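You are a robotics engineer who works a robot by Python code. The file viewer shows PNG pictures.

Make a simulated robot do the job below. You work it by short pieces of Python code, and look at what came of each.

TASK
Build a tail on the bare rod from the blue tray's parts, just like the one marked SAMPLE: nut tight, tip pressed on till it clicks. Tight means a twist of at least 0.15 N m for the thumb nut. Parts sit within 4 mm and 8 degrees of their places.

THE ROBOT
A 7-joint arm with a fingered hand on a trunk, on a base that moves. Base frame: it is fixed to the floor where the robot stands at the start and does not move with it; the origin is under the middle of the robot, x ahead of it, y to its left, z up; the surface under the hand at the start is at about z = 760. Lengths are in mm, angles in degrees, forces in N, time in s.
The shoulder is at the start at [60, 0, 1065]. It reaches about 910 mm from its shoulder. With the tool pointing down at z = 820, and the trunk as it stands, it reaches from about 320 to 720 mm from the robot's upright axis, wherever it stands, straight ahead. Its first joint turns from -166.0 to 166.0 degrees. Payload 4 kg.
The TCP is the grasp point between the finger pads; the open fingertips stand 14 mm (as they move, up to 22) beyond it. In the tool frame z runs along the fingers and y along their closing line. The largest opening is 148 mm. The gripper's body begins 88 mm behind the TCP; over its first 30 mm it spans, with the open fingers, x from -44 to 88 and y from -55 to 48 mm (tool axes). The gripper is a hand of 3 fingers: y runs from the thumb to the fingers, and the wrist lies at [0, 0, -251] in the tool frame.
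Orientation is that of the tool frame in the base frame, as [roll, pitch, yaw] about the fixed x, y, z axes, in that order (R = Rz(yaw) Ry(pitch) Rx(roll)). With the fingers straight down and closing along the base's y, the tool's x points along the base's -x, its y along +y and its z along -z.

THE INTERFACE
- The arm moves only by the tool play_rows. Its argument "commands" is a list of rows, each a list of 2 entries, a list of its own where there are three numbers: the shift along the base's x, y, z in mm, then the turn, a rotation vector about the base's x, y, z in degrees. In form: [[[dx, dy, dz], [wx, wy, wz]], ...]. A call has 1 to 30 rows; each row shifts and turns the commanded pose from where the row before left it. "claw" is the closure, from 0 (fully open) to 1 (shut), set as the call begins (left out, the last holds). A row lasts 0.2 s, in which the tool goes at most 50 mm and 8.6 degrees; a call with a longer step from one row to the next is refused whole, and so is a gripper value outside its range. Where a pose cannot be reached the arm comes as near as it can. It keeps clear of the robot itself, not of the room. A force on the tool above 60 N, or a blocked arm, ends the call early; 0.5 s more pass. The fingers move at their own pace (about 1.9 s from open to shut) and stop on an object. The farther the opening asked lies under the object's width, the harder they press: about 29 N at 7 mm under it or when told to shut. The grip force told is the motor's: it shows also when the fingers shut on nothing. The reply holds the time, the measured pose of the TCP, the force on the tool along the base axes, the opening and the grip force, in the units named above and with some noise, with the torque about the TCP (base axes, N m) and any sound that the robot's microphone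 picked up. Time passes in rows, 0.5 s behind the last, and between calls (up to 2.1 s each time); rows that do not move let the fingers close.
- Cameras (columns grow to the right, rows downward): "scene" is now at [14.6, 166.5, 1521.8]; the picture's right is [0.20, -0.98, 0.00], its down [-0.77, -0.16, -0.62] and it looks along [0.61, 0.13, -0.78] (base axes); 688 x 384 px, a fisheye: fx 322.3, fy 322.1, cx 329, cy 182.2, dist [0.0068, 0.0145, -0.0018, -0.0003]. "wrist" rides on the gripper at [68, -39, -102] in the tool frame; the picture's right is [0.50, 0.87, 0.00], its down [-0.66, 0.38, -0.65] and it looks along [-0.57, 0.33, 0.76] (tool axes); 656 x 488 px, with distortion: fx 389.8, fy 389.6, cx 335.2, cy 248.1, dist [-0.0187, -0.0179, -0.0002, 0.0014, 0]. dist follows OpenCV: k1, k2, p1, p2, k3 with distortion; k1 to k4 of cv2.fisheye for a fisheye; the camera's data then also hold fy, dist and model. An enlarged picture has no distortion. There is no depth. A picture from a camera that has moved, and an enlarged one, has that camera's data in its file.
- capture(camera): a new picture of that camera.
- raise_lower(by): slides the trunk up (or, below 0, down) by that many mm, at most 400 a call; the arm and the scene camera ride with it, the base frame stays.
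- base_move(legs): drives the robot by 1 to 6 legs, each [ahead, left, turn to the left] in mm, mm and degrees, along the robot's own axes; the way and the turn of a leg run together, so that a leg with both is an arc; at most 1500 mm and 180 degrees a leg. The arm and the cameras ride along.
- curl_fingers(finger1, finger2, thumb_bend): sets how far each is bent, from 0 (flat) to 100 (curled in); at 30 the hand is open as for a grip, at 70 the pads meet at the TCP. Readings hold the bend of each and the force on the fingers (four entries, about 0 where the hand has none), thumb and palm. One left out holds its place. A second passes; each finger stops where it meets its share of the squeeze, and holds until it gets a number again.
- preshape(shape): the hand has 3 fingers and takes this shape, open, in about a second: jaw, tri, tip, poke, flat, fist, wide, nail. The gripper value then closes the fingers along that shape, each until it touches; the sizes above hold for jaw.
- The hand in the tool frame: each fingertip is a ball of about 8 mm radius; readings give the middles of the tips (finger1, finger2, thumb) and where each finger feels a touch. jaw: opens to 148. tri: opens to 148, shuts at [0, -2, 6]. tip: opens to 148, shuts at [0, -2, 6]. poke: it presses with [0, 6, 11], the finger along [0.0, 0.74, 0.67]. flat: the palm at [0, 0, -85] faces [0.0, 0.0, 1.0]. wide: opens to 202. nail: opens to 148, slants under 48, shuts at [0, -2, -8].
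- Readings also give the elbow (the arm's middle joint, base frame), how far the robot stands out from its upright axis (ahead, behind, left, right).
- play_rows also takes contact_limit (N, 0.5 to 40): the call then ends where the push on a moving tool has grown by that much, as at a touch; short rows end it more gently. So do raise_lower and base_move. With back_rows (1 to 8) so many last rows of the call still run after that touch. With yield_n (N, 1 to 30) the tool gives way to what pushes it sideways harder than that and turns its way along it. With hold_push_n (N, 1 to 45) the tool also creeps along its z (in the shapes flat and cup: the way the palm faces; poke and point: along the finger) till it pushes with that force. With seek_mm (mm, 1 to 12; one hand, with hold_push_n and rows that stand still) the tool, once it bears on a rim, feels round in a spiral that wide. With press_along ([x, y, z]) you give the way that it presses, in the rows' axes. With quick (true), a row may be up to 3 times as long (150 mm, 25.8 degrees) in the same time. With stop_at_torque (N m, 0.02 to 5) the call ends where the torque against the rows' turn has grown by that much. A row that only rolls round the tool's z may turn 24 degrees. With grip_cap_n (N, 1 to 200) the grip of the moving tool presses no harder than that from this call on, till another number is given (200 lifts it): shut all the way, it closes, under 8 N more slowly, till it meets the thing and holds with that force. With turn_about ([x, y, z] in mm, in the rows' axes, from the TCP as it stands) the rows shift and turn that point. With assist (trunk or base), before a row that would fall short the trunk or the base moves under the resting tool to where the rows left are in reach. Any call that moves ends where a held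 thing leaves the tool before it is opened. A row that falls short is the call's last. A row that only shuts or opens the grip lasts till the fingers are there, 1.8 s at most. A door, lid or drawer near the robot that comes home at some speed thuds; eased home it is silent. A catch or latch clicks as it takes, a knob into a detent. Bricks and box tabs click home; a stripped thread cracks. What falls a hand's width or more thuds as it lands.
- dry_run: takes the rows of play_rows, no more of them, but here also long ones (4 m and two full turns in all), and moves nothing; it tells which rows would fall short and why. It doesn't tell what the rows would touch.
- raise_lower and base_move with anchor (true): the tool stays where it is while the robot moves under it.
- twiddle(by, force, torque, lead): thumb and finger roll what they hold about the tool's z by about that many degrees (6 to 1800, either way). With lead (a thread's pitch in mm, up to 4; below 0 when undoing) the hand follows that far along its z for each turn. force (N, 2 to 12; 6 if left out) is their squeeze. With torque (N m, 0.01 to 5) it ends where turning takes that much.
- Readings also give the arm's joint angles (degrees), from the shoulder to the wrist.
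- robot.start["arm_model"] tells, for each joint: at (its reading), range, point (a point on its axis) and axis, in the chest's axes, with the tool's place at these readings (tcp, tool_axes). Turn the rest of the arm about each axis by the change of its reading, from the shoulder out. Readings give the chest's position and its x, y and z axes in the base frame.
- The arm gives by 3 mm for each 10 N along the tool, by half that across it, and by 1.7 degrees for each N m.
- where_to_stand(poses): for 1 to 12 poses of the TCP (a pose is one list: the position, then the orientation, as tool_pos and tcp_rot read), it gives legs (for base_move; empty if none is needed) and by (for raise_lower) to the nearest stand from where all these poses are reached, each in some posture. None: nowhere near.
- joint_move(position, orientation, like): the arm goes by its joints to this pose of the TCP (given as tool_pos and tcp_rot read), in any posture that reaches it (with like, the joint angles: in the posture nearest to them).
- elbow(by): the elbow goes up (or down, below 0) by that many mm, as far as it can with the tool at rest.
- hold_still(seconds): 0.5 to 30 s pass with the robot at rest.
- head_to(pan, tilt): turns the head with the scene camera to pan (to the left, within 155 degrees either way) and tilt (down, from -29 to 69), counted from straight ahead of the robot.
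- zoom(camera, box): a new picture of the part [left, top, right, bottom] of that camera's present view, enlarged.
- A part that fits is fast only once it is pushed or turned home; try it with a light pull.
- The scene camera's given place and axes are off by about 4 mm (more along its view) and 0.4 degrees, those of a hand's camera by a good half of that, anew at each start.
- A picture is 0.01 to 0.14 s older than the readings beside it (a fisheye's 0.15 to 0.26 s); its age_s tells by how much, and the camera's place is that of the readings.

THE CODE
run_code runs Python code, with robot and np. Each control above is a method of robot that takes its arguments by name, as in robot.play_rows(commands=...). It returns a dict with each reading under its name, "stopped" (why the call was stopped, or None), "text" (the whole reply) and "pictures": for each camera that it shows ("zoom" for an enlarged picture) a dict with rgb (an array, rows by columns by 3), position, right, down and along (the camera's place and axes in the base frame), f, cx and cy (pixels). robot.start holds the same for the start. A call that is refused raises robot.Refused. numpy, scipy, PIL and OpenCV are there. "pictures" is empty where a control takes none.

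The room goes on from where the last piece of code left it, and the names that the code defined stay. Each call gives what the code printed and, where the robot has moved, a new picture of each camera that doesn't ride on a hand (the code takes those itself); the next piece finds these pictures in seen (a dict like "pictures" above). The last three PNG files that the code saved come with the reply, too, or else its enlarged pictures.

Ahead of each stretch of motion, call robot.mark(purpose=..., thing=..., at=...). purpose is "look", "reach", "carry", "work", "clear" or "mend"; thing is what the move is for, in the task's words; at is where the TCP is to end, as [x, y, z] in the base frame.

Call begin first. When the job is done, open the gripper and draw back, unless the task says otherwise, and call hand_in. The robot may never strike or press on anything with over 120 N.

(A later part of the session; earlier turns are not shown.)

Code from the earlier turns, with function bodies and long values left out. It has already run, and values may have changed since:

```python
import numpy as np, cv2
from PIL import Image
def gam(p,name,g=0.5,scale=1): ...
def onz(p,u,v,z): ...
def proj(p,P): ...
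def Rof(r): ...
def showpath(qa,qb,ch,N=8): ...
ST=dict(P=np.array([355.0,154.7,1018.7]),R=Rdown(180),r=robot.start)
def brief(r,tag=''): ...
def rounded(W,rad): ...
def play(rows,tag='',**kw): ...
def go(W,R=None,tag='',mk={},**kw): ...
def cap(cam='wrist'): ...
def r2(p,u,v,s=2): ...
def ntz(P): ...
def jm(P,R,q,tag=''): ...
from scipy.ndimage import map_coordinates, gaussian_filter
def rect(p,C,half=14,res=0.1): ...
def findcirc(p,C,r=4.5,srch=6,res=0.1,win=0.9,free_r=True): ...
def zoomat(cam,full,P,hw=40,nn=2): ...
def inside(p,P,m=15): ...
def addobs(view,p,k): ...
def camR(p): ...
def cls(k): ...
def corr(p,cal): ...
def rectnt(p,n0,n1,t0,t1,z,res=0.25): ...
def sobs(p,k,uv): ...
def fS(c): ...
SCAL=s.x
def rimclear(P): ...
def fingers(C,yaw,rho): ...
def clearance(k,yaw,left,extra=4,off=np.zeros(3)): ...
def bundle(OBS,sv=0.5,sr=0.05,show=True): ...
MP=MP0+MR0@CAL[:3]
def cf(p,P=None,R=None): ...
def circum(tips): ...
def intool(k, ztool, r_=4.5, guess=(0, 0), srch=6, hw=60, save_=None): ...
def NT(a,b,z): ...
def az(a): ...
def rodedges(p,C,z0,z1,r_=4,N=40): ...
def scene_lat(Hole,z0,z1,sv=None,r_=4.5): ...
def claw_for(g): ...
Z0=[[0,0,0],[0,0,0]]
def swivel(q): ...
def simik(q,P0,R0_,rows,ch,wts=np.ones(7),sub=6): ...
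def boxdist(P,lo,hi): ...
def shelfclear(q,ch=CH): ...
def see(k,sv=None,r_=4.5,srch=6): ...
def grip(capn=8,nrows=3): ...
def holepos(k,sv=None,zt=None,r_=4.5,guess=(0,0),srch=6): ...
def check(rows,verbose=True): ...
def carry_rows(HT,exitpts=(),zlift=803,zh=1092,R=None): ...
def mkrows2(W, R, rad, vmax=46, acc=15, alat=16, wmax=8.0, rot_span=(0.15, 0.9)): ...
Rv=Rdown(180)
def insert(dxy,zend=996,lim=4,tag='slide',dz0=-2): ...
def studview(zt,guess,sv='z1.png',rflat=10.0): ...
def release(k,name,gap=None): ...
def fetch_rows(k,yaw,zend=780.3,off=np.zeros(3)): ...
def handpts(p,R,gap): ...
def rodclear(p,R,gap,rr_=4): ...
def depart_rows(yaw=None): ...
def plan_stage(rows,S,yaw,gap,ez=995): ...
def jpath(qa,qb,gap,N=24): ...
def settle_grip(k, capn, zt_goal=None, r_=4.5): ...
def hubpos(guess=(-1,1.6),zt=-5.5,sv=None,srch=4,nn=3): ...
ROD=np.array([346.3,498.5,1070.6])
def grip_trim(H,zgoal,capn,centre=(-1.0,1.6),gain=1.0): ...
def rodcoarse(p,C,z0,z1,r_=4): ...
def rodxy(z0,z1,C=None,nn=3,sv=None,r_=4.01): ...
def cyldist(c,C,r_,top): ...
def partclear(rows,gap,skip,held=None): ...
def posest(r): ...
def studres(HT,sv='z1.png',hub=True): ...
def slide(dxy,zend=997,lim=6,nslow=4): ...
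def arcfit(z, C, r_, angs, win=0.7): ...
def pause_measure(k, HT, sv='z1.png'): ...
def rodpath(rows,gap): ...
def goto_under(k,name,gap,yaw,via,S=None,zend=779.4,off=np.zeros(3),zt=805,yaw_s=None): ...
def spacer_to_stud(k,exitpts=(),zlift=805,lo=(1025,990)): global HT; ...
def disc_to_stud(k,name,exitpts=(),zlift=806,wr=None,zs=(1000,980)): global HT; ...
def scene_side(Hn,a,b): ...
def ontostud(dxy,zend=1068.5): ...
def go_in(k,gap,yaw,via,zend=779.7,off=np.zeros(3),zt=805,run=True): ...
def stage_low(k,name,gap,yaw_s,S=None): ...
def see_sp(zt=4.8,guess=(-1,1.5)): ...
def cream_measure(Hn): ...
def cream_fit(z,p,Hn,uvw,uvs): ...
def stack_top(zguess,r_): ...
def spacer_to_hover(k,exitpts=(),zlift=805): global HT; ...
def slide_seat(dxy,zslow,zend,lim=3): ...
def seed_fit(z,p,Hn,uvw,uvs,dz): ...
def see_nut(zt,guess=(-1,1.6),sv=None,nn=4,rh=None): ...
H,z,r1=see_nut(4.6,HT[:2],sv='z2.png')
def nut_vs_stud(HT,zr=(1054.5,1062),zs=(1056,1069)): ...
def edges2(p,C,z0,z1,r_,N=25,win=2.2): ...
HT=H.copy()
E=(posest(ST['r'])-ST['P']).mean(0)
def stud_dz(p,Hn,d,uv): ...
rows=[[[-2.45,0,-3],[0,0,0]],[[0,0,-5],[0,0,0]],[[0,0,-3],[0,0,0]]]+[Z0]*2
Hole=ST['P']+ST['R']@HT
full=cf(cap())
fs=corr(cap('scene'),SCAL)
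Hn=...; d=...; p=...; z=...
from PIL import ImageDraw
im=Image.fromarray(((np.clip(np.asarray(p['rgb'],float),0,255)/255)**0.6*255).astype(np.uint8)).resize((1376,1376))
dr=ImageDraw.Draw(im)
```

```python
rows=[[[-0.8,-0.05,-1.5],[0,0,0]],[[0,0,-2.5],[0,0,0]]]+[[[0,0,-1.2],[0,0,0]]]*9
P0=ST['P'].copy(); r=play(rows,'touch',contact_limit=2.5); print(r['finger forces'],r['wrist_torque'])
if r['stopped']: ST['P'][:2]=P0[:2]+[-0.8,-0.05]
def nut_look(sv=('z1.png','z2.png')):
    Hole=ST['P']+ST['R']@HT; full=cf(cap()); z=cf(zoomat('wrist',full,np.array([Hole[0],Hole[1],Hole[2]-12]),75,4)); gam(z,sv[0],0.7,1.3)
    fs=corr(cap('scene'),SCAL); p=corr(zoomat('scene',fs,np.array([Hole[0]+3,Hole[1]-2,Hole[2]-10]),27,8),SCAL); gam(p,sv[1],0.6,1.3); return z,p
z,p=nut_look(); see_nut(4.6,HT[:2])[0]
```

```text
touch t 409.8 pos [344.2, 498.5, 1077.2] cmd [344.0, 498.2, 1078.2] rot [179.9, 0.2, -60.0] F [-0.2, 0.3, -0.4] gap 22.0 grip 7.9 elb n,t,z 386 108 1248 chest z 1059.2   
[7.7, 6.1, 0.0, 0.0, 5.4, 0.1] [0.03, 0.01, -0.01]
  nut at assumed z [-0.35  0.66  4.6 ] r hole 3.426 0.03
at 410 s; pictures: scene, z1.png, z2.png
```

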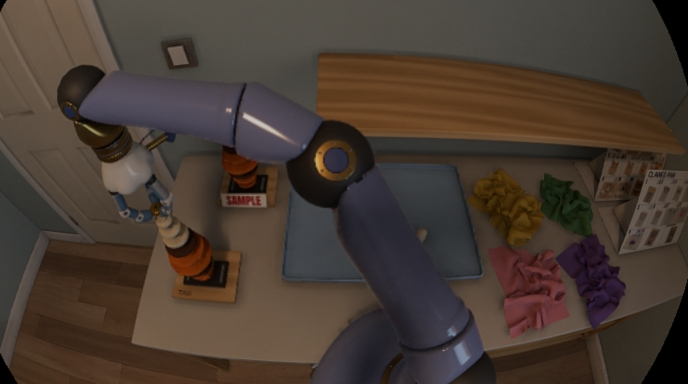

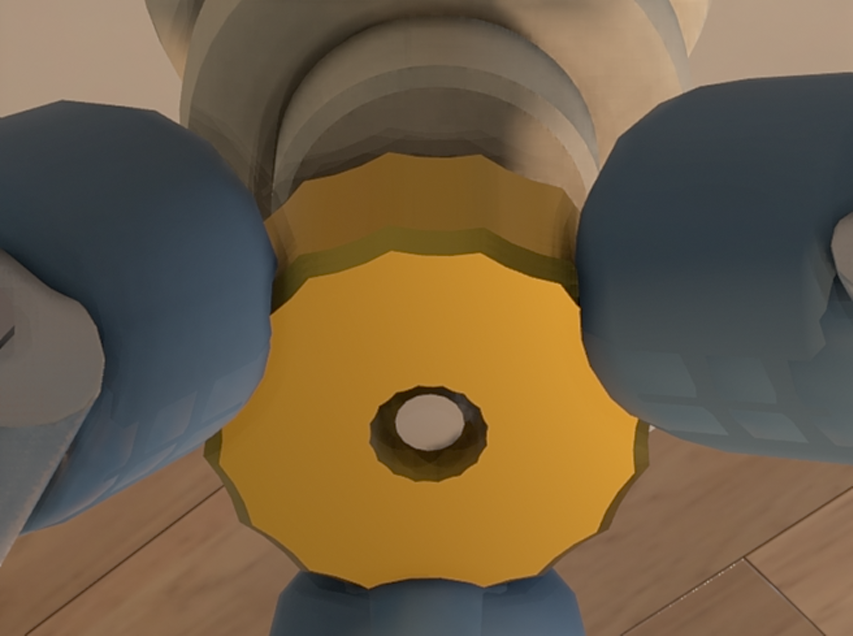

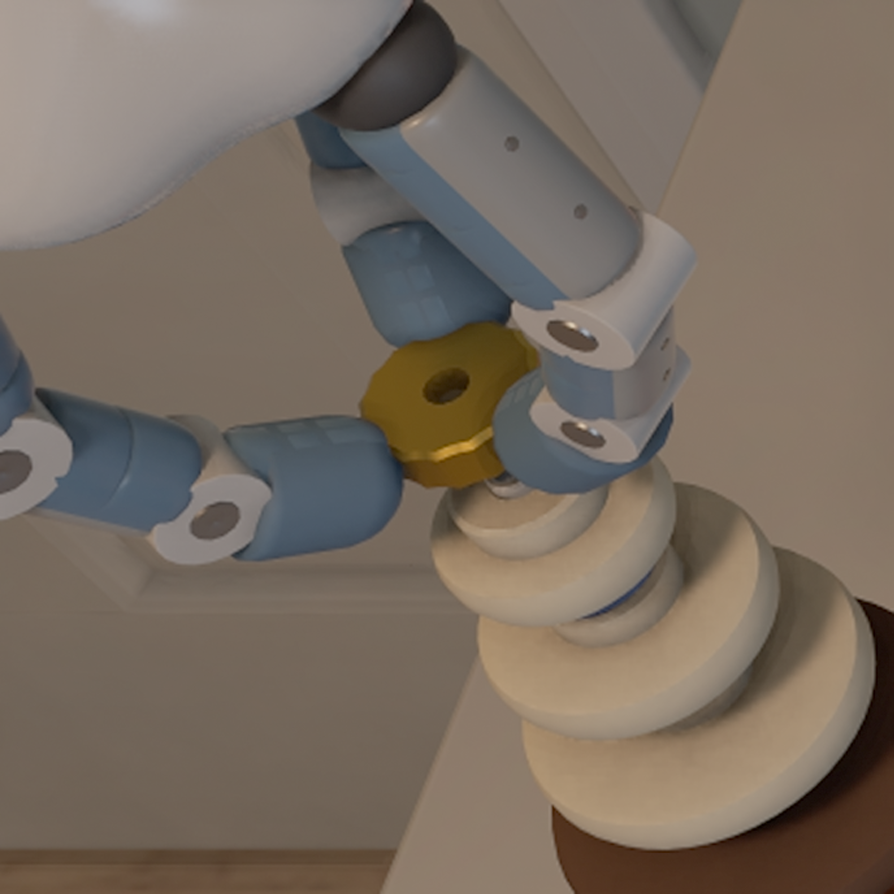

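```python
rows=[[[0,0,-1.2],[0,0,0]]]*11
P0=ST['P'].copy(); r=play(rows,'touch',contact_limit=2.5); print(r['finger forces'],r['wrist_torque'],r['text'][-300:])
if r['stopped']: ST['P'][:2]=P0[:2]
z,p=nut_look()
```

```text
touch t 411.5 pos [343.3, 498.5, 1072.1] cmd [343.3, 498.5, 1072.1] rot [179.9, 0.1, -59.9] F [-0.5, 0.8, -1.8] gap 22.6 grip 7.5 elb n,t,z 387 106 1246 chest z 1059.2 STOP: stopped in row 6: the force on the tool changed by as much as was asked; the commanded pose now lies on the row's line, as far along as the tool got 
[7.9, 5.8, 0.0, 0.0, 5.1, 0.1] [-0.04, -0.01, 0.01] 77.0, 293.0]
chest position: [110.5, -29.0, 1059.2]
chest axes: [[1.0, 0.0, 0.0], [0.0, 1.0, -0.0003], [0.0, 0.0003, 1.0]]
head pan, tilt: [11.7, 51.7]
stopped in row 6: the force on the tool changed by as much as was asked; the commanded pose now lies on the row's line, as far along as the tool got
at 411 s; pictures: scene, z1.png, z2.png
```

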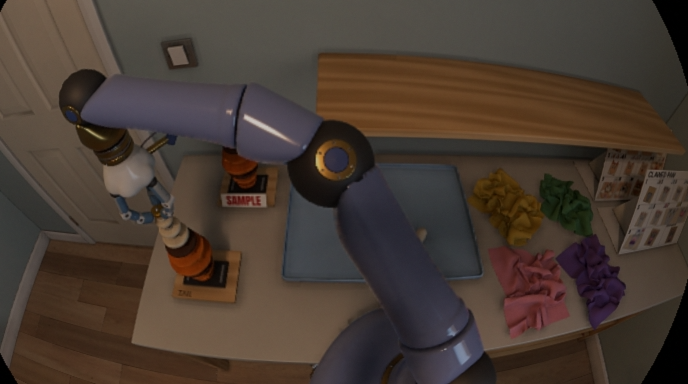

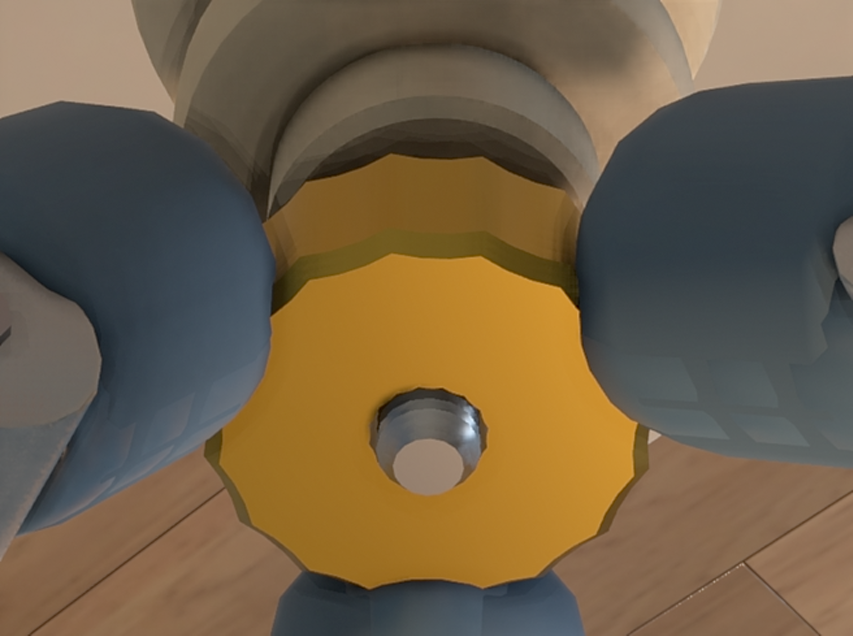

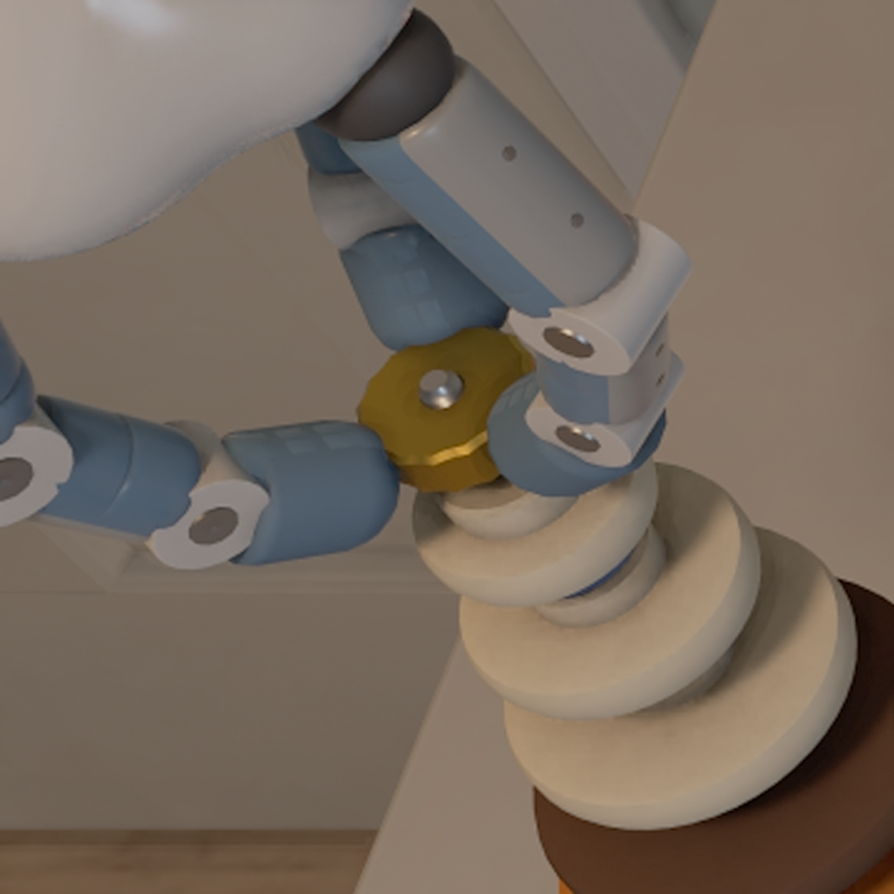

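```python
def protrusion(sv='z1.png',zt=4.6):
    full=cf(cap(),np.zeros(3),Rv); C=Rv@np.array([-0.4,0.7,zt]); z=cf(zoomat('wrist',full,C,60,4),np.zeros(3),Rv); gam(z,sv,0.7,1.3); return z
z=protrusion('z3.png')
robot.mark(purpose='work',thing='thumb nut',at=[344,498.2,1064])
r=robot.twiddle(by=360,force=6,torque=0.2,lead=1); print(r['text']); ST['P']=np.array(r['tool_pos'],float); ST['R']=Rof(r); brief(r,'twiddle')
z,p=nut_look()
```

```text
t: 430.7
tool_pos: [344.8, 498.0, 1072.6]
tcp_rot: [-179.7, 0.0, 119.7]
ft_force: [-1.1, 0.3, -0.7]
mean force: [0.27, 0.46, -0.24]
wrist_torque: [-0.01, 0.02, -0.01]
finger_gap: 31.5
gripper_force: 0.1
shape: tip
bend: [61.0, 61.0, 61.0]
finger forces: [0.0, 0.1, 0.0, 0.0, 0.0, 0.0]
fingertips: [[20.8, 11.9, 5.5], [-20.3, 11.7, 5.8], [0.1, -23.0, 6.1]]
joint angles: [-57.3, 38.9, 28.7, 57.2, -17.5, 87.7, 51.5]
elbow: [283.6, 178.5, 1300.7]
trunk travel left (down, up): [-495.0, 95.0]
robot x, y, heading: [110.4, -28.5, -0.2]
stands out: [294.0, 327.0, 592.0, 293.0]
chest position: [110.4, -29.1, 1059.7]
chest axes: [[1.0, 0.0, 0.0], [0.0, 1.0, -0.0002], [0.0, 0.0002, 1.0]]
head pan, tilt: [11.7, 51.7]
fingers rolled: 360.0
strokes: 3
twiddle t 430.7 pos [344.8, 498.0, 1072.6] cmd [344.8, 498.0, 1072.6] rot [-179.7, 0.0, 119.7] F [-1.1, 0.3, -0.7] gap 31.5 grip 0.1 elb n,t,z 314 118 1301 chest z 1059.7
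at 431 s; pictures: scene, z3.png, z1.png, z2.png
```

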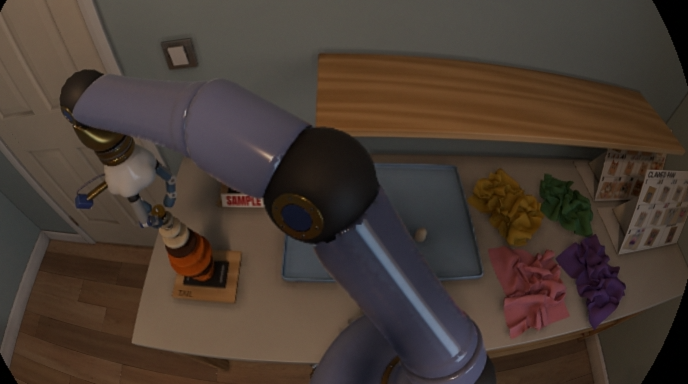

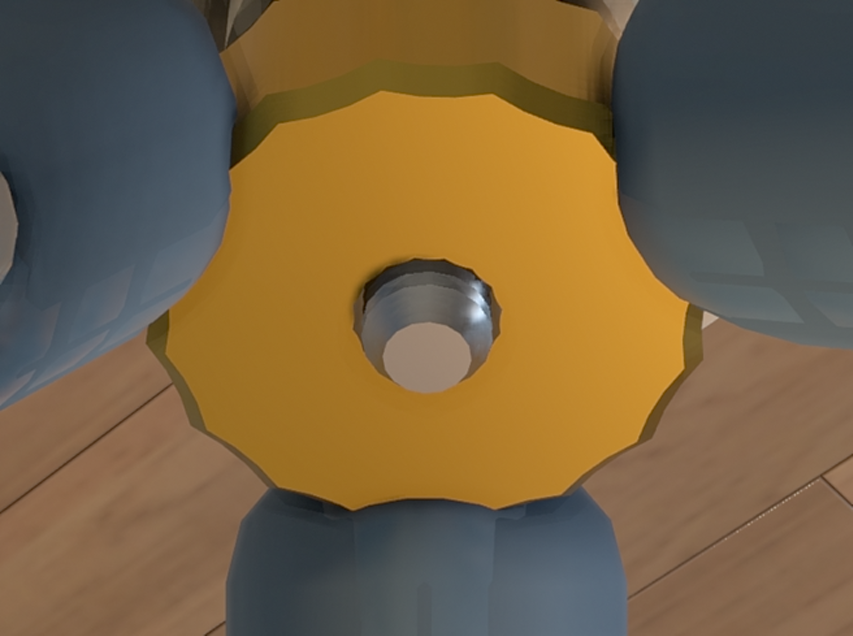

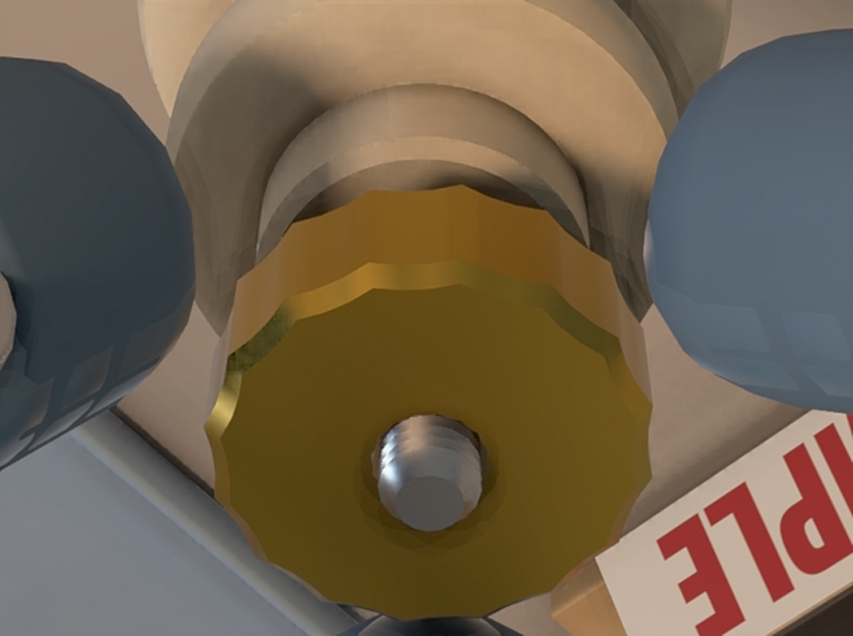

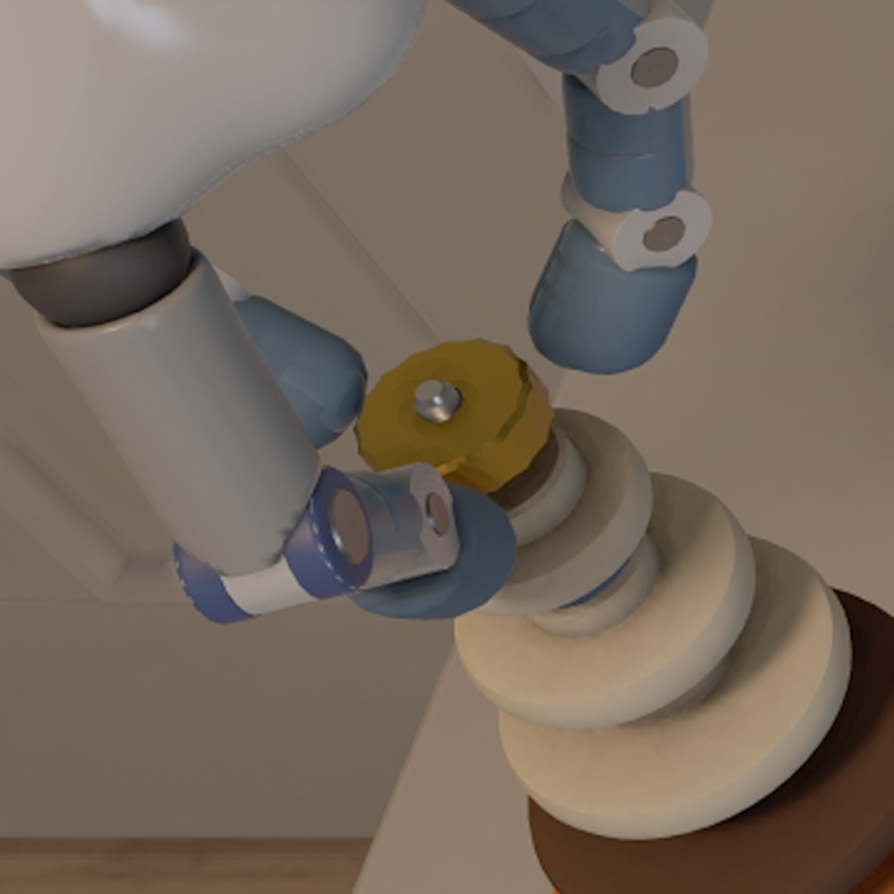

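```python
def nut_state(zt=5.5,sv='z1.png',g=(-0.6,1.0)):
    full=cf(cap(),np.zeros(3),Rv); C=Rv@np.array([g[0],g[1],zt]); z=cf(zoomat('wrist',full,C,80,5),np.zeros(3),Rv); gam(z,sv,0.6,1.5); return z
z=nut_state()
best=[]
for zt in (0,1.5):
    A,rr,q=findcirc(z,Rv@np.array([-0.6,1.0,zt]),2.0,3,res=0.04,win=0.35); print((MP+(Rv.T@A-MP)*2/rr).round(2),(Rv.T@A).round(2),round(rr,3),round(q,3))
r=robot.dry_run(commands=[[[0,0,0],[0,0,24]]]*8+[[[0,0,0],[0,0,-24]]]*12); print(r['text'])
```

```text
[-0.97  1.14 -1.03] [-1.66  1.54  0.  ] 2.021 0.021
[-1.03  1.19 -0.93] [-2.66  2.12  1.5 ] 2.049 0.019
every row is in reach
fingertips at the last pose, as now bent (base frame): [[369.0, 495.0, 1067.0], [331.0, 478.0, 1066.0], [335.0, 518.0, 1067.0]]
at 431 s; pictures: scene, z1.png
```

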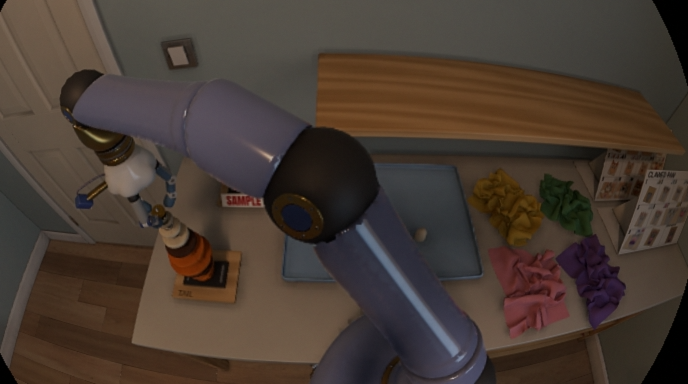

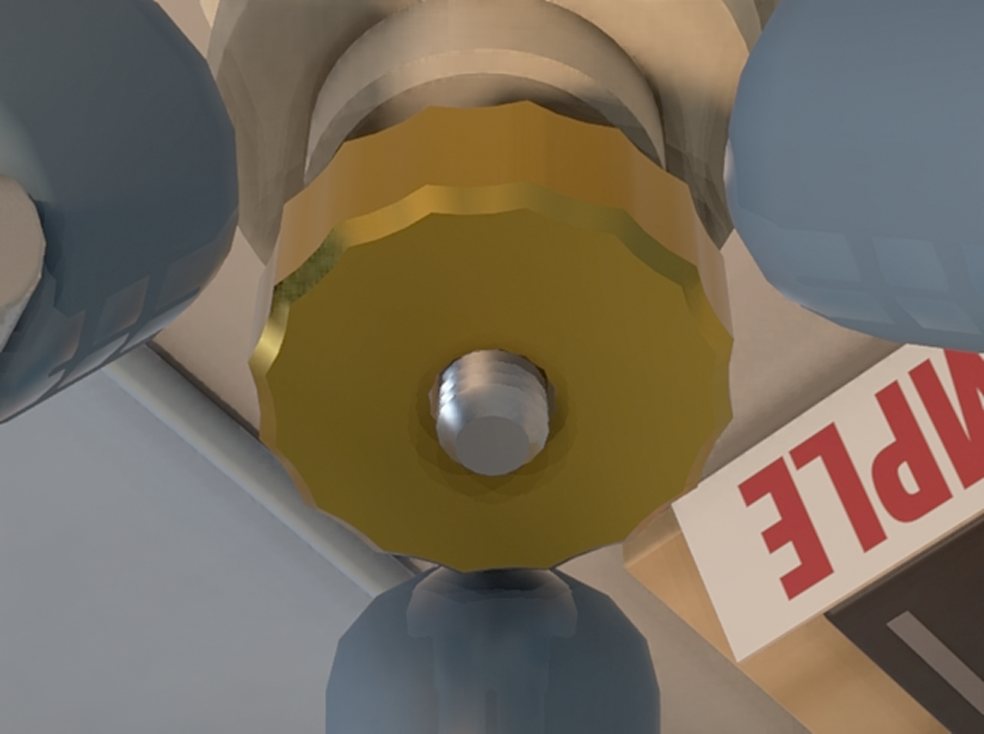

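```python
def back(k,dz,dxy=(0,0)):
    rows=[[[float(dxy[0]),float(dxy[1]),-dz],[0,0,0]]]+[[[0,0,0],[0,0,24]]]*k
    r=play(rows,'back',claw=claw_for(35)); assert not r['stopped']; return r
def stroke(k,tq=0.1,capn=6):
    rows=[Z0,Z0]+[[[0,0,0],[0,0,-24]]]*k
    P0=ST['P'].copy(); r=play(rows,'stroke',claw=1.0,grip_cap_n=capn,stop_at_torque=tq)
    if r['stopped']: ST['P']=P0
    print('  ff',r['finger forces'],'tq',r['wrist_torque'],'q',r['joint angles']); return r
def studtop(zts=(-1,),g=(-1,1.2),sv='z1.png'):
    z=nut_state(zts[0]+4,sv); out=[]
    for zt in zts:
        A,rr,q=findcirc(z,Rv@np.array([g[0],g[1],zt]),2.0,3,res=0.04,win=0.35); out.append((q,MP+(Rv.T@A-MP)*2/rr))
    q,A=min(out,key=lambda x:x[0]); print('  stud top in tool',A.round(2),round(q,3)); return A,z
r=back(8,2.0); print(r['joint angles']); A,z=studtop((-3,),sv='z3.png')
r=stroke(12); A,z=studtop((-3,))
```

```text
back t 433.0 pos [344.0, 497.0, 1071.2] cmd [344.8, 498.0, 1070.6] rot [179.9, -0.1, -48.0] F [-0.7, -0.4, -0.3] gap 36.4 grip 0.1 elb n,t,z 364 106 1272 chest z 1058.8   
[-44.0, 48.4, 63.2, 57.6, -41.8, 94.2, -128.9]
  stud top in tool [-0.82 -0.53 -2.92] 0.012
stroke t 436.8 pos [344.1, 497.3, 1069.6] cmd [344.8, 498.0, 1070.6] rot [-179.9, 0.1, 23.9] F [-0.2, -0.9, 0.4] gap 19.4 grip 4.1 elb n,t,z 289 128 1305 chest z 1058.9   
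  ff [5.1, 4.5, 0.1, 0.1, 4.8, 0.1] tq [0.01, 0.04, 0.04] q [-66.4, 36.7, 10.2, 57.9, -6.0, 85.8, 141.1]
  stud top in tool [-0.56  0.02 -3.29] 0.013
at 437 s; pictures: scene, z3.png, z1.png
```

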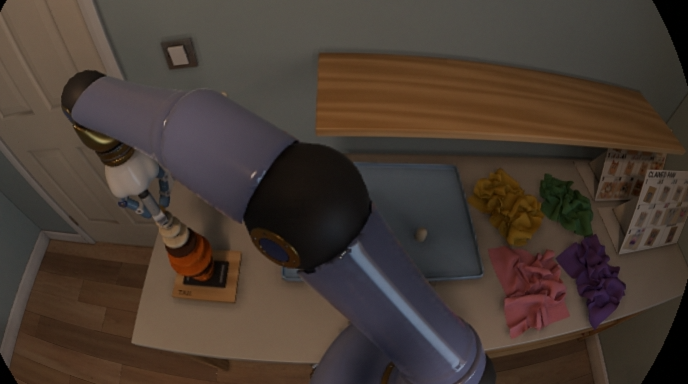

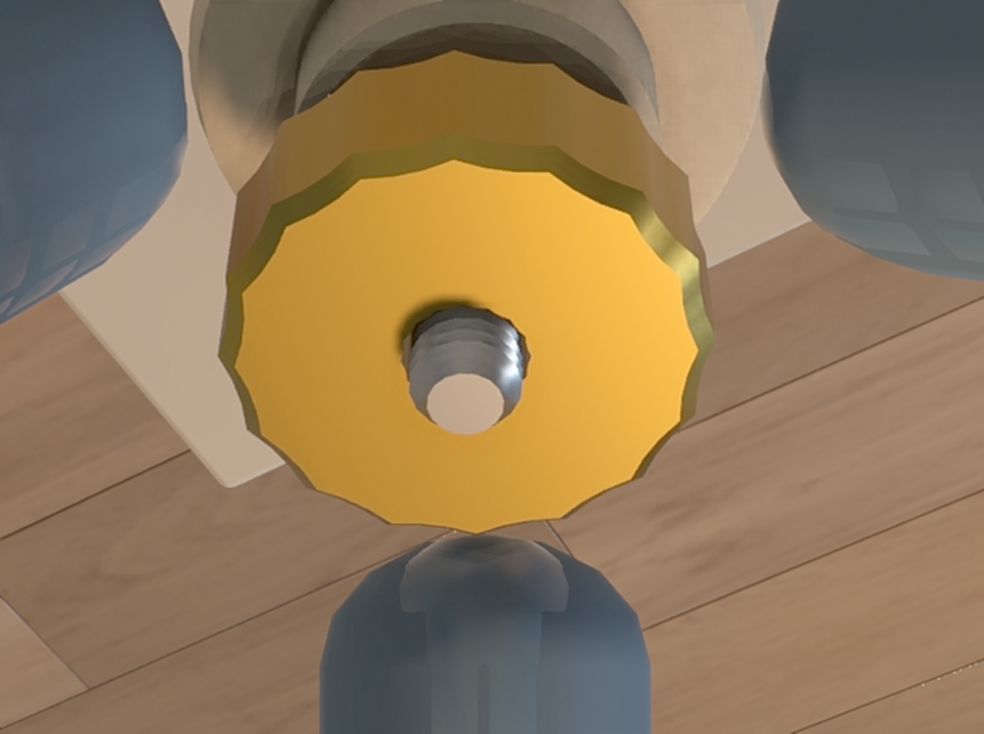

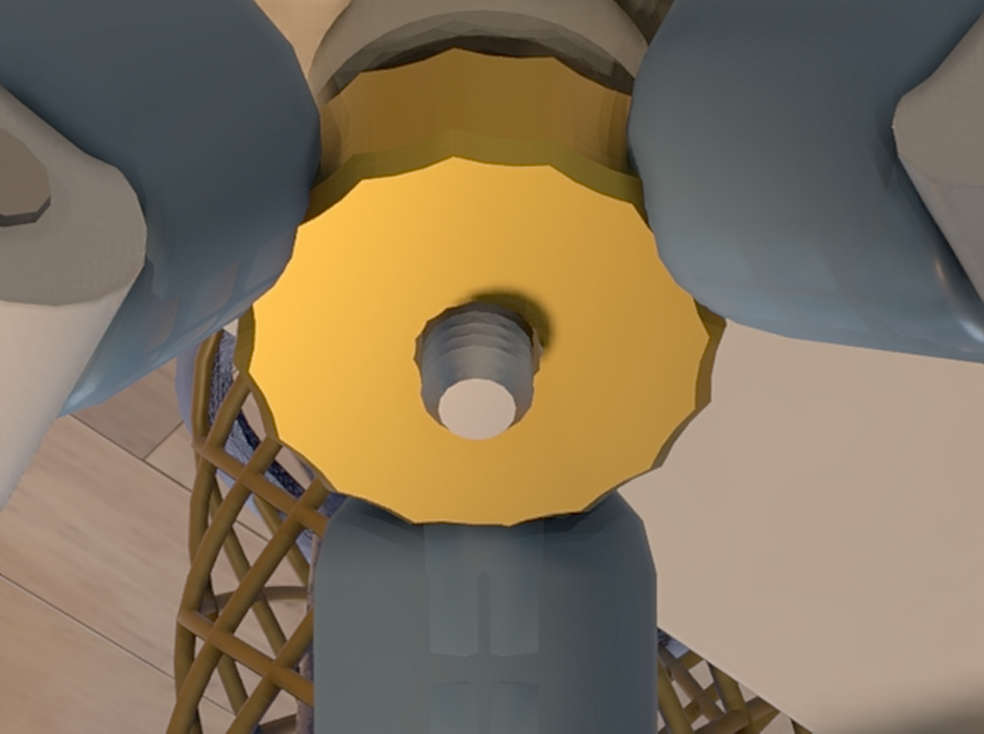

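```python
def protr(A,z,guess):
    Aw=Rv@A; best=None
    for dz in np.arange(guess-1.5,guess+1.6,0.1):
        C=Aw-[0,0,dz]; a0=np.degrees(np.arctan2(*(z['position']-C)[[1,0]])); im=gaussian_filter(np.log(np.asarray(z['rgb'],float)+12),(1,1,0)) if best is None else im
        s_=0
        for a_ in np.arange(-80,81,8):
            uv=proj(z,np.array([C+az(a0+a_)*3.3,C+az(a0+a_)*3.7])); pr=np.stack([map_coordinates(im[...,k],[uv[:,1],uv[:,0]],order=1) for k in range(3)],1); s_+=np.sqrt(np.linalg.norm(pr[1]-pr[0]))
        if best is None or s_>best[0]: best=(s_,dz)
    return round(best[1],2)
pr=protr(A,z,5.0); print('protrusion',pr)
for i in range(4):
    r=back(12,0.85); r=stroke(12); A,z=studtop((A[2]-0.85,)); p2=protr(A,z,pr+0.5); print('protrusion',p2)
    adv=p2-pr; pr=p2
    if r['stopped'] or adv<0.4: break
```

```text
protrusion 4.5
back t 440.7 pos [344.7, 496.6, 1069.3] cmd [344.8, 498.0, 1069.8] rot [179.8, -0.1, -48.2] F [0.2, -0.4, -0.6] gap 35.2 grip 0.1 elb n,t,z 363 103 1273 chest z 1059.6   
stroke t 445.0 pos [345.1, 496.9, 1069.5] cmd [344.8, 498.0, 1069.8] rot [-180.0, -0.1, 23.9] F [0.3, 0.8, -1.6] gap 18.6 grip 6.5 elb n,t,z 285 128 1310 chest z 1058.9   
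  ff [3.8, 5.9, 0.1, 0.0, 8.0, 0.0] tq [0.0, 0.04, 0.02] q [-67.6, 36.5, 7.8, 58.2, -4.7, 85.5, 140.4]
  stud top in tool [-0.77 -0.13 -4.1 ] 0.01
protrusion 5.3
back t 448.9 pos [344.7, 496.9, 1069.7] cmd [344.8, 498.0, 1068.9] rot [179.9, -0.2, -48.2] F [-1.0, -0.5, 0.7] gap 35.8 grip 0.0 elb n,t,z 370 105 1269 chest z 1061.3   
stroke t 453.0 pos [345.1, 496.9, 1068.3] cmd [344.8, 498.0, 1068.9] rot [-179.7, 0.2, 23.5] F [2.0, 3.4, 0.3] gap 21.0 grip 5.5 elb n,t,z 287 131 1312 chest z 1061.0   
  ff [5.7, 5.1, 0.1, 0.0, 7.0, 0.1] tq [0.04, -0.02, 0.05] q [-67.5, 36.5, 7.8, 58.2, -4.4, 85.3, 140.9]
  stud top in tool [-1.31  0.34 -4.14] 0.012
protrusion 5.8
back t 456.9 pos [345.3, 497.1, 1068.9] cmd [344.8, 498.0, 1068.1] rot [179.7, 0.0, -48.2] F [0.1, 0.0, -0.7] gap 35.7 grip 0.1 elb n,t,z 365 104 1273 chest z 1059.3   
stroke t 461.0 pos [345.6, 497.4, 1068.5] cmd [344.8, 498.0, 1068.1] rot [-179.9, -0.2, 23.7] F [-1.1, 0.1, -0.6] gap 22.1 grip 4.4 elb n,t,z 288 128 1308 chest z 1060.1   
  ff [4.8, 5.1, 0.0, 0.1, 4.3, 0.1] tq [-0.01, 0.01, 0.04] q [-66.4, 36.6, 10.2, 58.6, -6.2, 85.1, 141.5]
  stud top in tool [-0.35 -0.04 -5.37] 0.012
protrusion 6.7
back t 464.9 pos [345.8, 497.0, 1069.0] cmd [344.8, 498.0, 1067.2] rot [179.8, -0.2, -48.2] F [-0.9, 0.3, -0.4] gap 36.3 grip 0.2 elb n,t,z 369 104 1274 chest z 1059.8   
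stroke t 469.0 pos [345.5, 496.9, 1067.9] cmd [344.8, 498.0, 1067.2] rot [-179.7, 0.1, 23.5] F [0.7, -0.8, -0.1] gap 20.3 grip 5.9 elb n,t,z 289 127 1310 chest z 1059.6   
  ff [5.5, 4.9, 0.0, 0.0, 5.4, 0.0] tq [-0.01, -0.06, 0.05] q [-66.1, 36.5, 10.4, 58.7, -6.1, 85.1, 141.5]
  stud top in tool [-1.03 -0.58 -5.69] 0.013
protrusion 7.6
at 469 s; pictures: scene, z1.png
```

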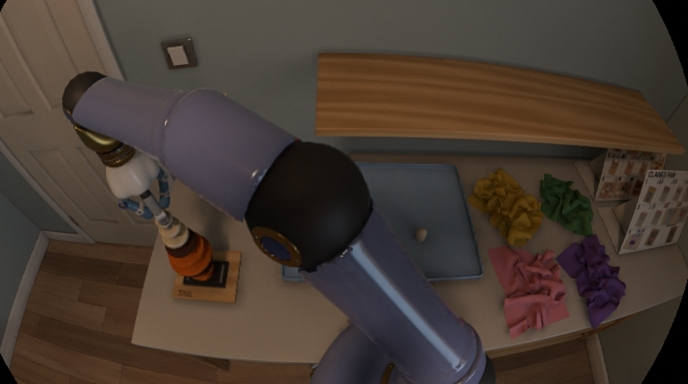

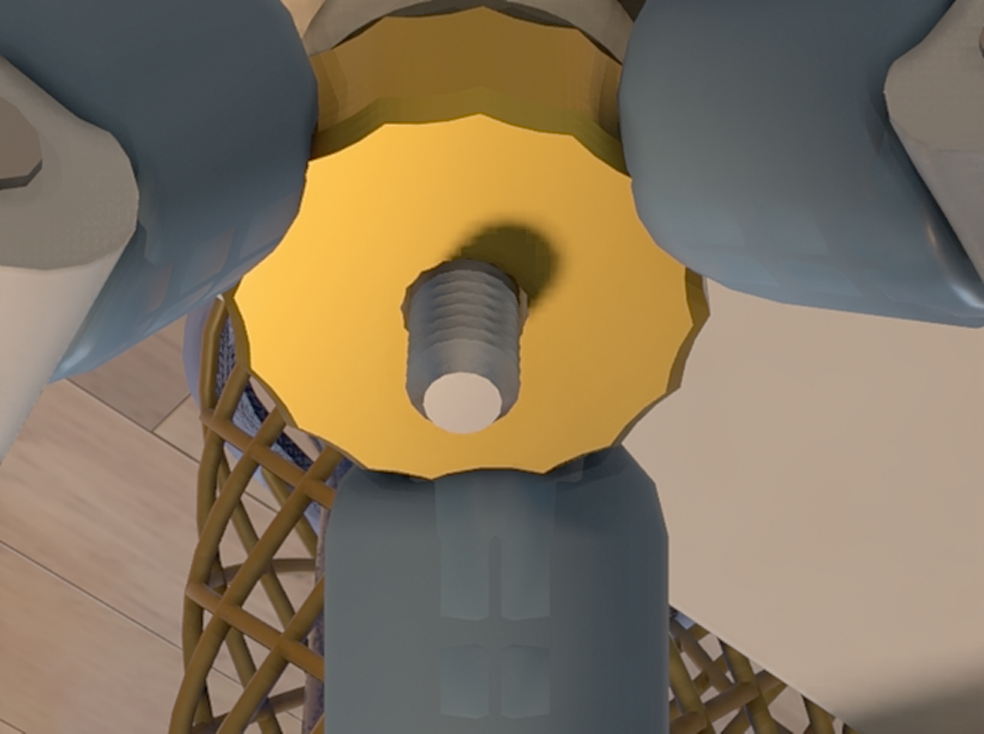

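```python
for i in range(4):
    r=back(12,0.9); r=stroke(12); A,z=studtop((A[2]-0.8,)); p2=protr(A,z,pr+0.5); print('protrusion',p2)
    adv=p2-pr; pr=p2
    if r['stopped'] or adv<0.35 or abs(r['wrist_torque'][2])>0.09: break
print(r['text'][-250:])
```

```text
back t 472.9 pos [343.6, 497.6, 1067.3] cmd [344.8, 498.0, 1066.3] rot [180.0, 0.0, -47.8] F [0.1, 0.1, 0.2] gap 36.1 grip 0.1 elb n,t,z 365 105 1270 chest z 1059.9   
stroke t 477.3 pos [344.6, 497.7, 1067.9] cmd [344.6, 497.7, 1067.9] rot [-179.8, 0.0, 24.3] F [-0.3, 4.2, 0.0] gap 20.3 grip 6.1 elb n,t,z 286 133 1310 chest z 1058.9 STOP: stopped in row 14: the torque grew by the amount asked; the commanded pose is now the measured one 
  ff [5.8, 5.4, 0.0, 0.0, 5.9, 0.0] tq [-0.02, -0.01, 0.11] q [-67.4, 36.6, 8.1, 58.2, -4.6, 85.4, 139.9]
  stud top in tool [-0.32  0.19 -5.46] 0.012
protrusion 7.7
18.0, 293.0]
chest position: [111.5, -28.8, 1058.9]
chest axes: [[1.0, 0.0, 0.0], [0.0, 1.0, -0.0005], [0.0, 0.0005, 1.0]]
head pan, tilt: [11.7, 51.7]
stopped in row 14: the torque grew by the amount asked; the commanded pose is now the measured one
at 477 s; pictures: scene, z1.png
```

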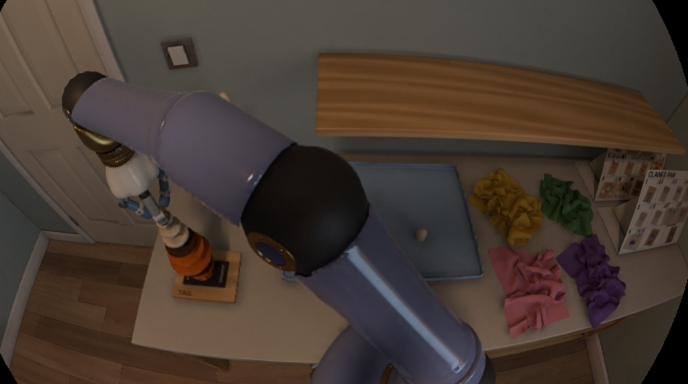

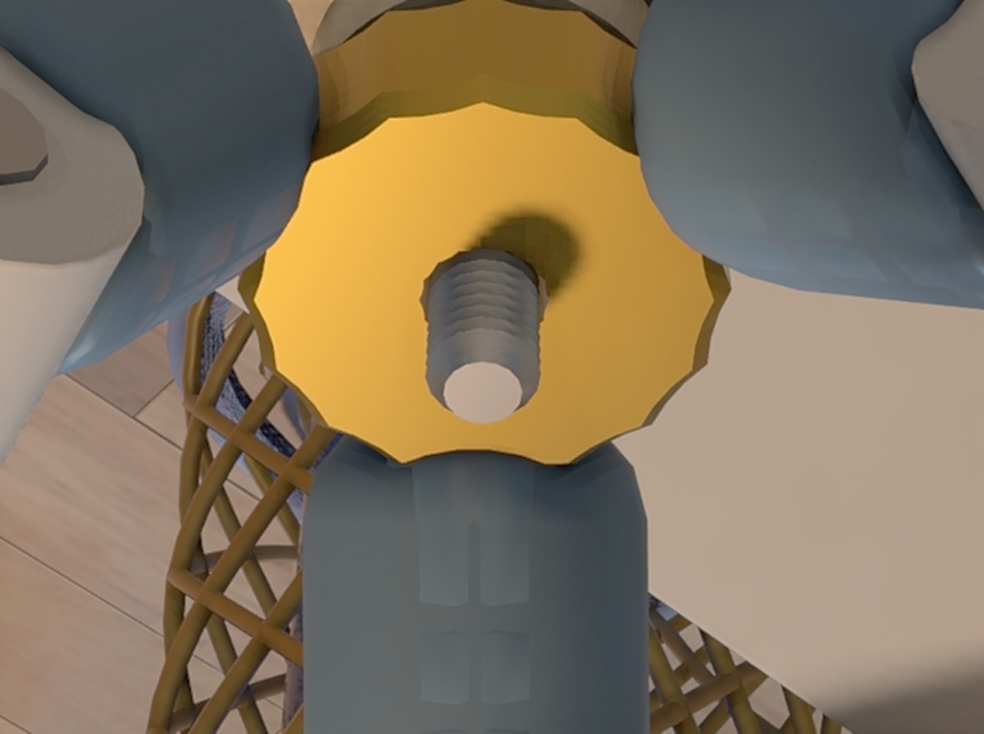

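```python
r=back(6,1.5); print(r['joint angles'])
A,z=studtop((-7,),sv='z3.png'); print(protr(A,z,7.7))
full=cf(cap()); zw=cf(zoomat('wrist',full,np.array([346,498,1057]),75,6)); gam(zw,'z1.png',0.6,1.5)
fs=corr(cap('scene'),SCAL); p=corr(zoomat('scene',fs,np.array([348,496,1055]),27,10),SCAL); gam(p,'z2.png',0.6,1.5)
```

```text
back t 479.3 pos [345.4, 496.6, 1065.5] cmd [344.8, 498.0, 1064.8] rot [-179.9, 0.2, 168.6] F [-0.3, 1.0, -0.5] gap 35.8 grip 0.1 elb n,t,z 322 113 1300 chest z 1058.9   
[-54.8, 39.6, 33.5, 58.6, -20.8, 87.1, 4.4]
  stud top in tool [-1.2   1.45 -7.87] 0.022
7.8
at 479 s; pictures: scene, z3.png, z1.png, z2.png
```

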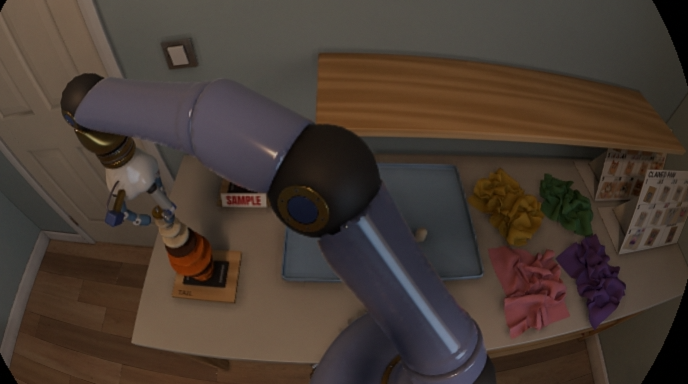

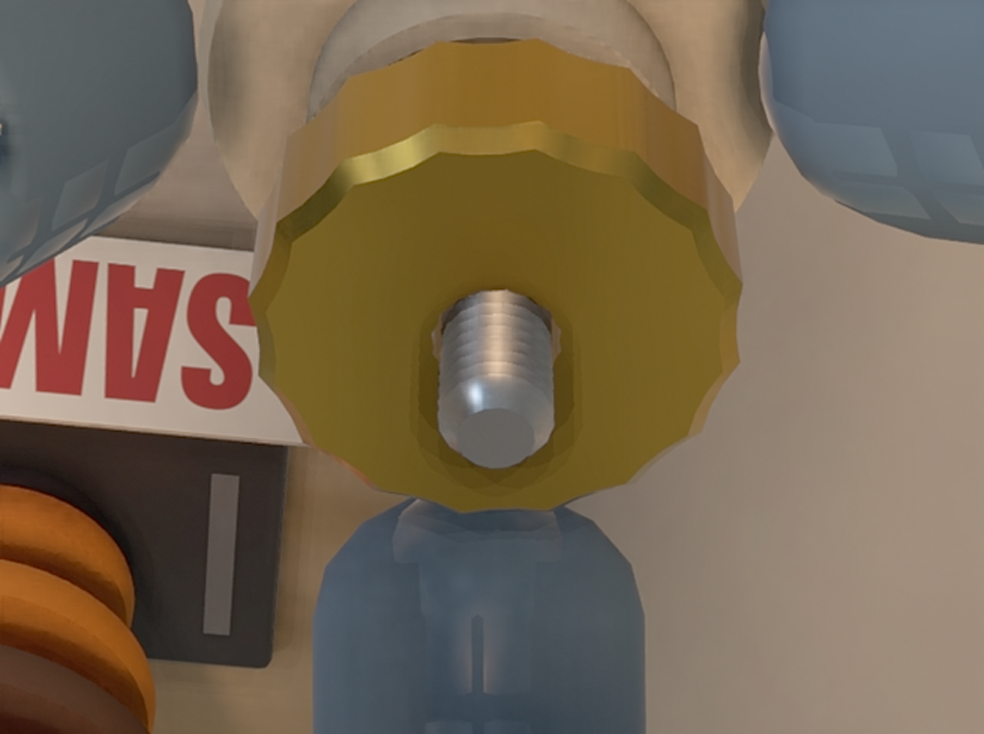

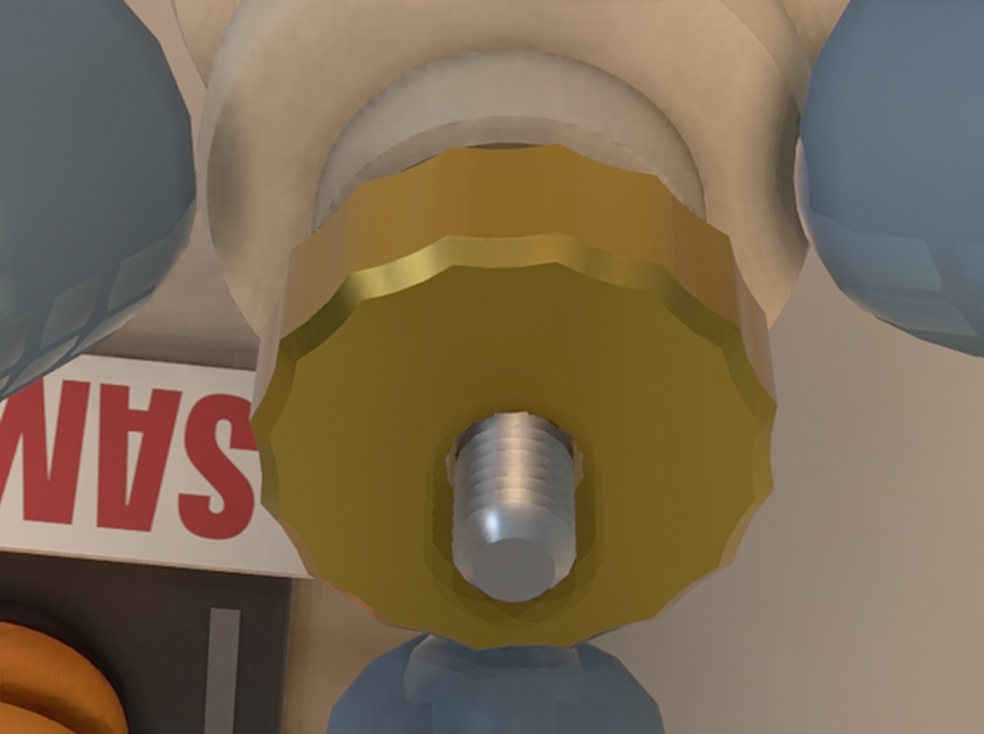

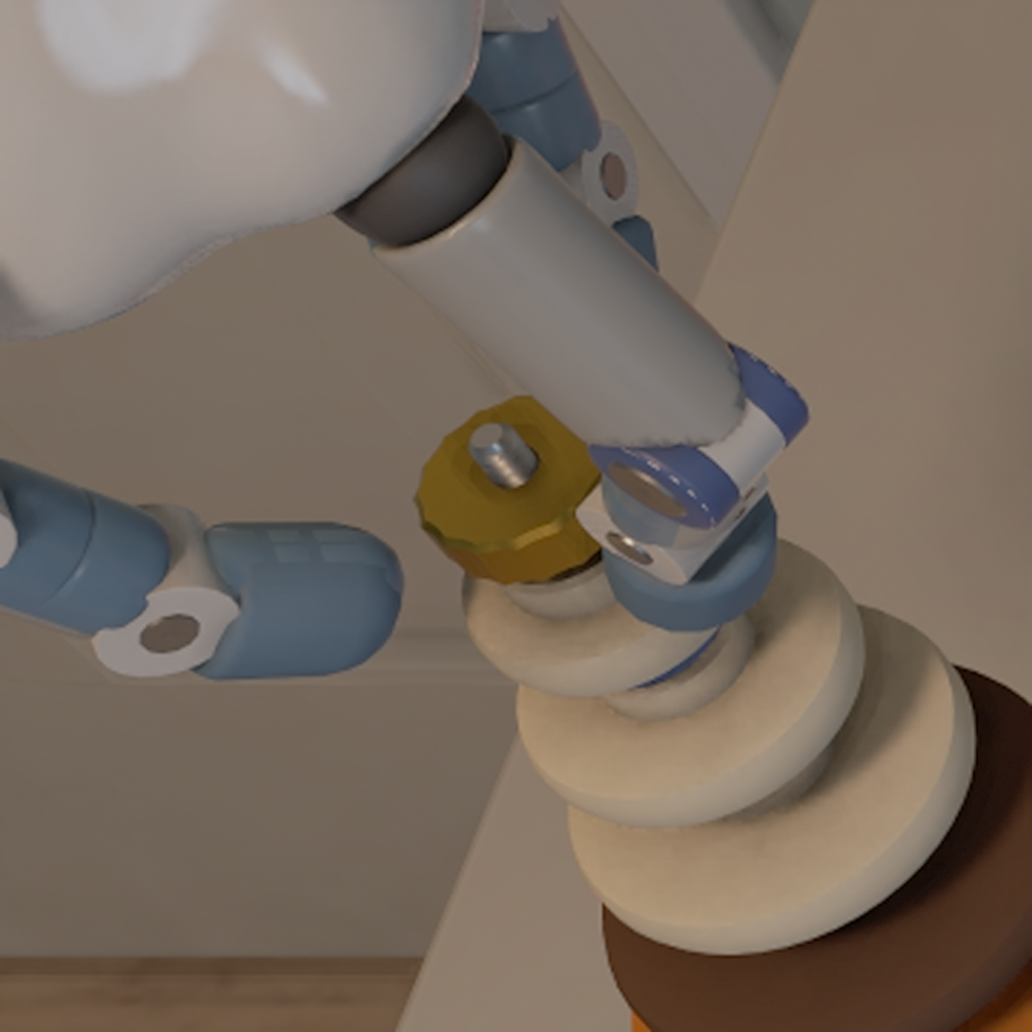

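```python
full=cf(cap(),np.zeros(3),Rv); zt=cf(zoomat('wrist',full,Rv@np.array([9,-4.5,8]),55,10),np.zeros(3),Rv)
Aw=Rv@A; cam=zt['position']; u=(cam-Aw)[:2]; D=np.linalg.norm(u); u/=D
im=Image.fromarray(((np.clip(np.asarray(zt['rgb'],float),0,255)/255)**0.6*255).astype(np.uint8)).resize((1312,976)); dr=ImageDraw.Draw(im)
for r_,col,x0,rng in ((13.4,(255,0,0),-1,range(6,22,1)),(10.0,(0,255,0),1,range(16,28,1))):
    for dz in rng:
        uv=proj(zt,np.r_[Aw[:2]+u*r_,Aw[2]-dz])[0]*2+0.5; dr.line([(uv[0]+x0*20,uv[1]),(uv[0]+x0*60,uv[1])],fill=col); dr.text((uv[0]+x0*80-8,uv[1]-5),str(dz),fill=col)
im.save('z1.png'); print(A,D)
P,r1,q1=findcirc(zt,Aw-[0,0,21.5],11.3,1.0,win=0.5); print(P-Aw,r1,q1)
```

```text
[-1.20436902  1.45186341 -7.87128473] 77.57960669679342
[  0.41216058   1.16031301 -21.5       ] 11.543236177852856 0.3051746731928535
at 479 s; pictures: z1.png
```

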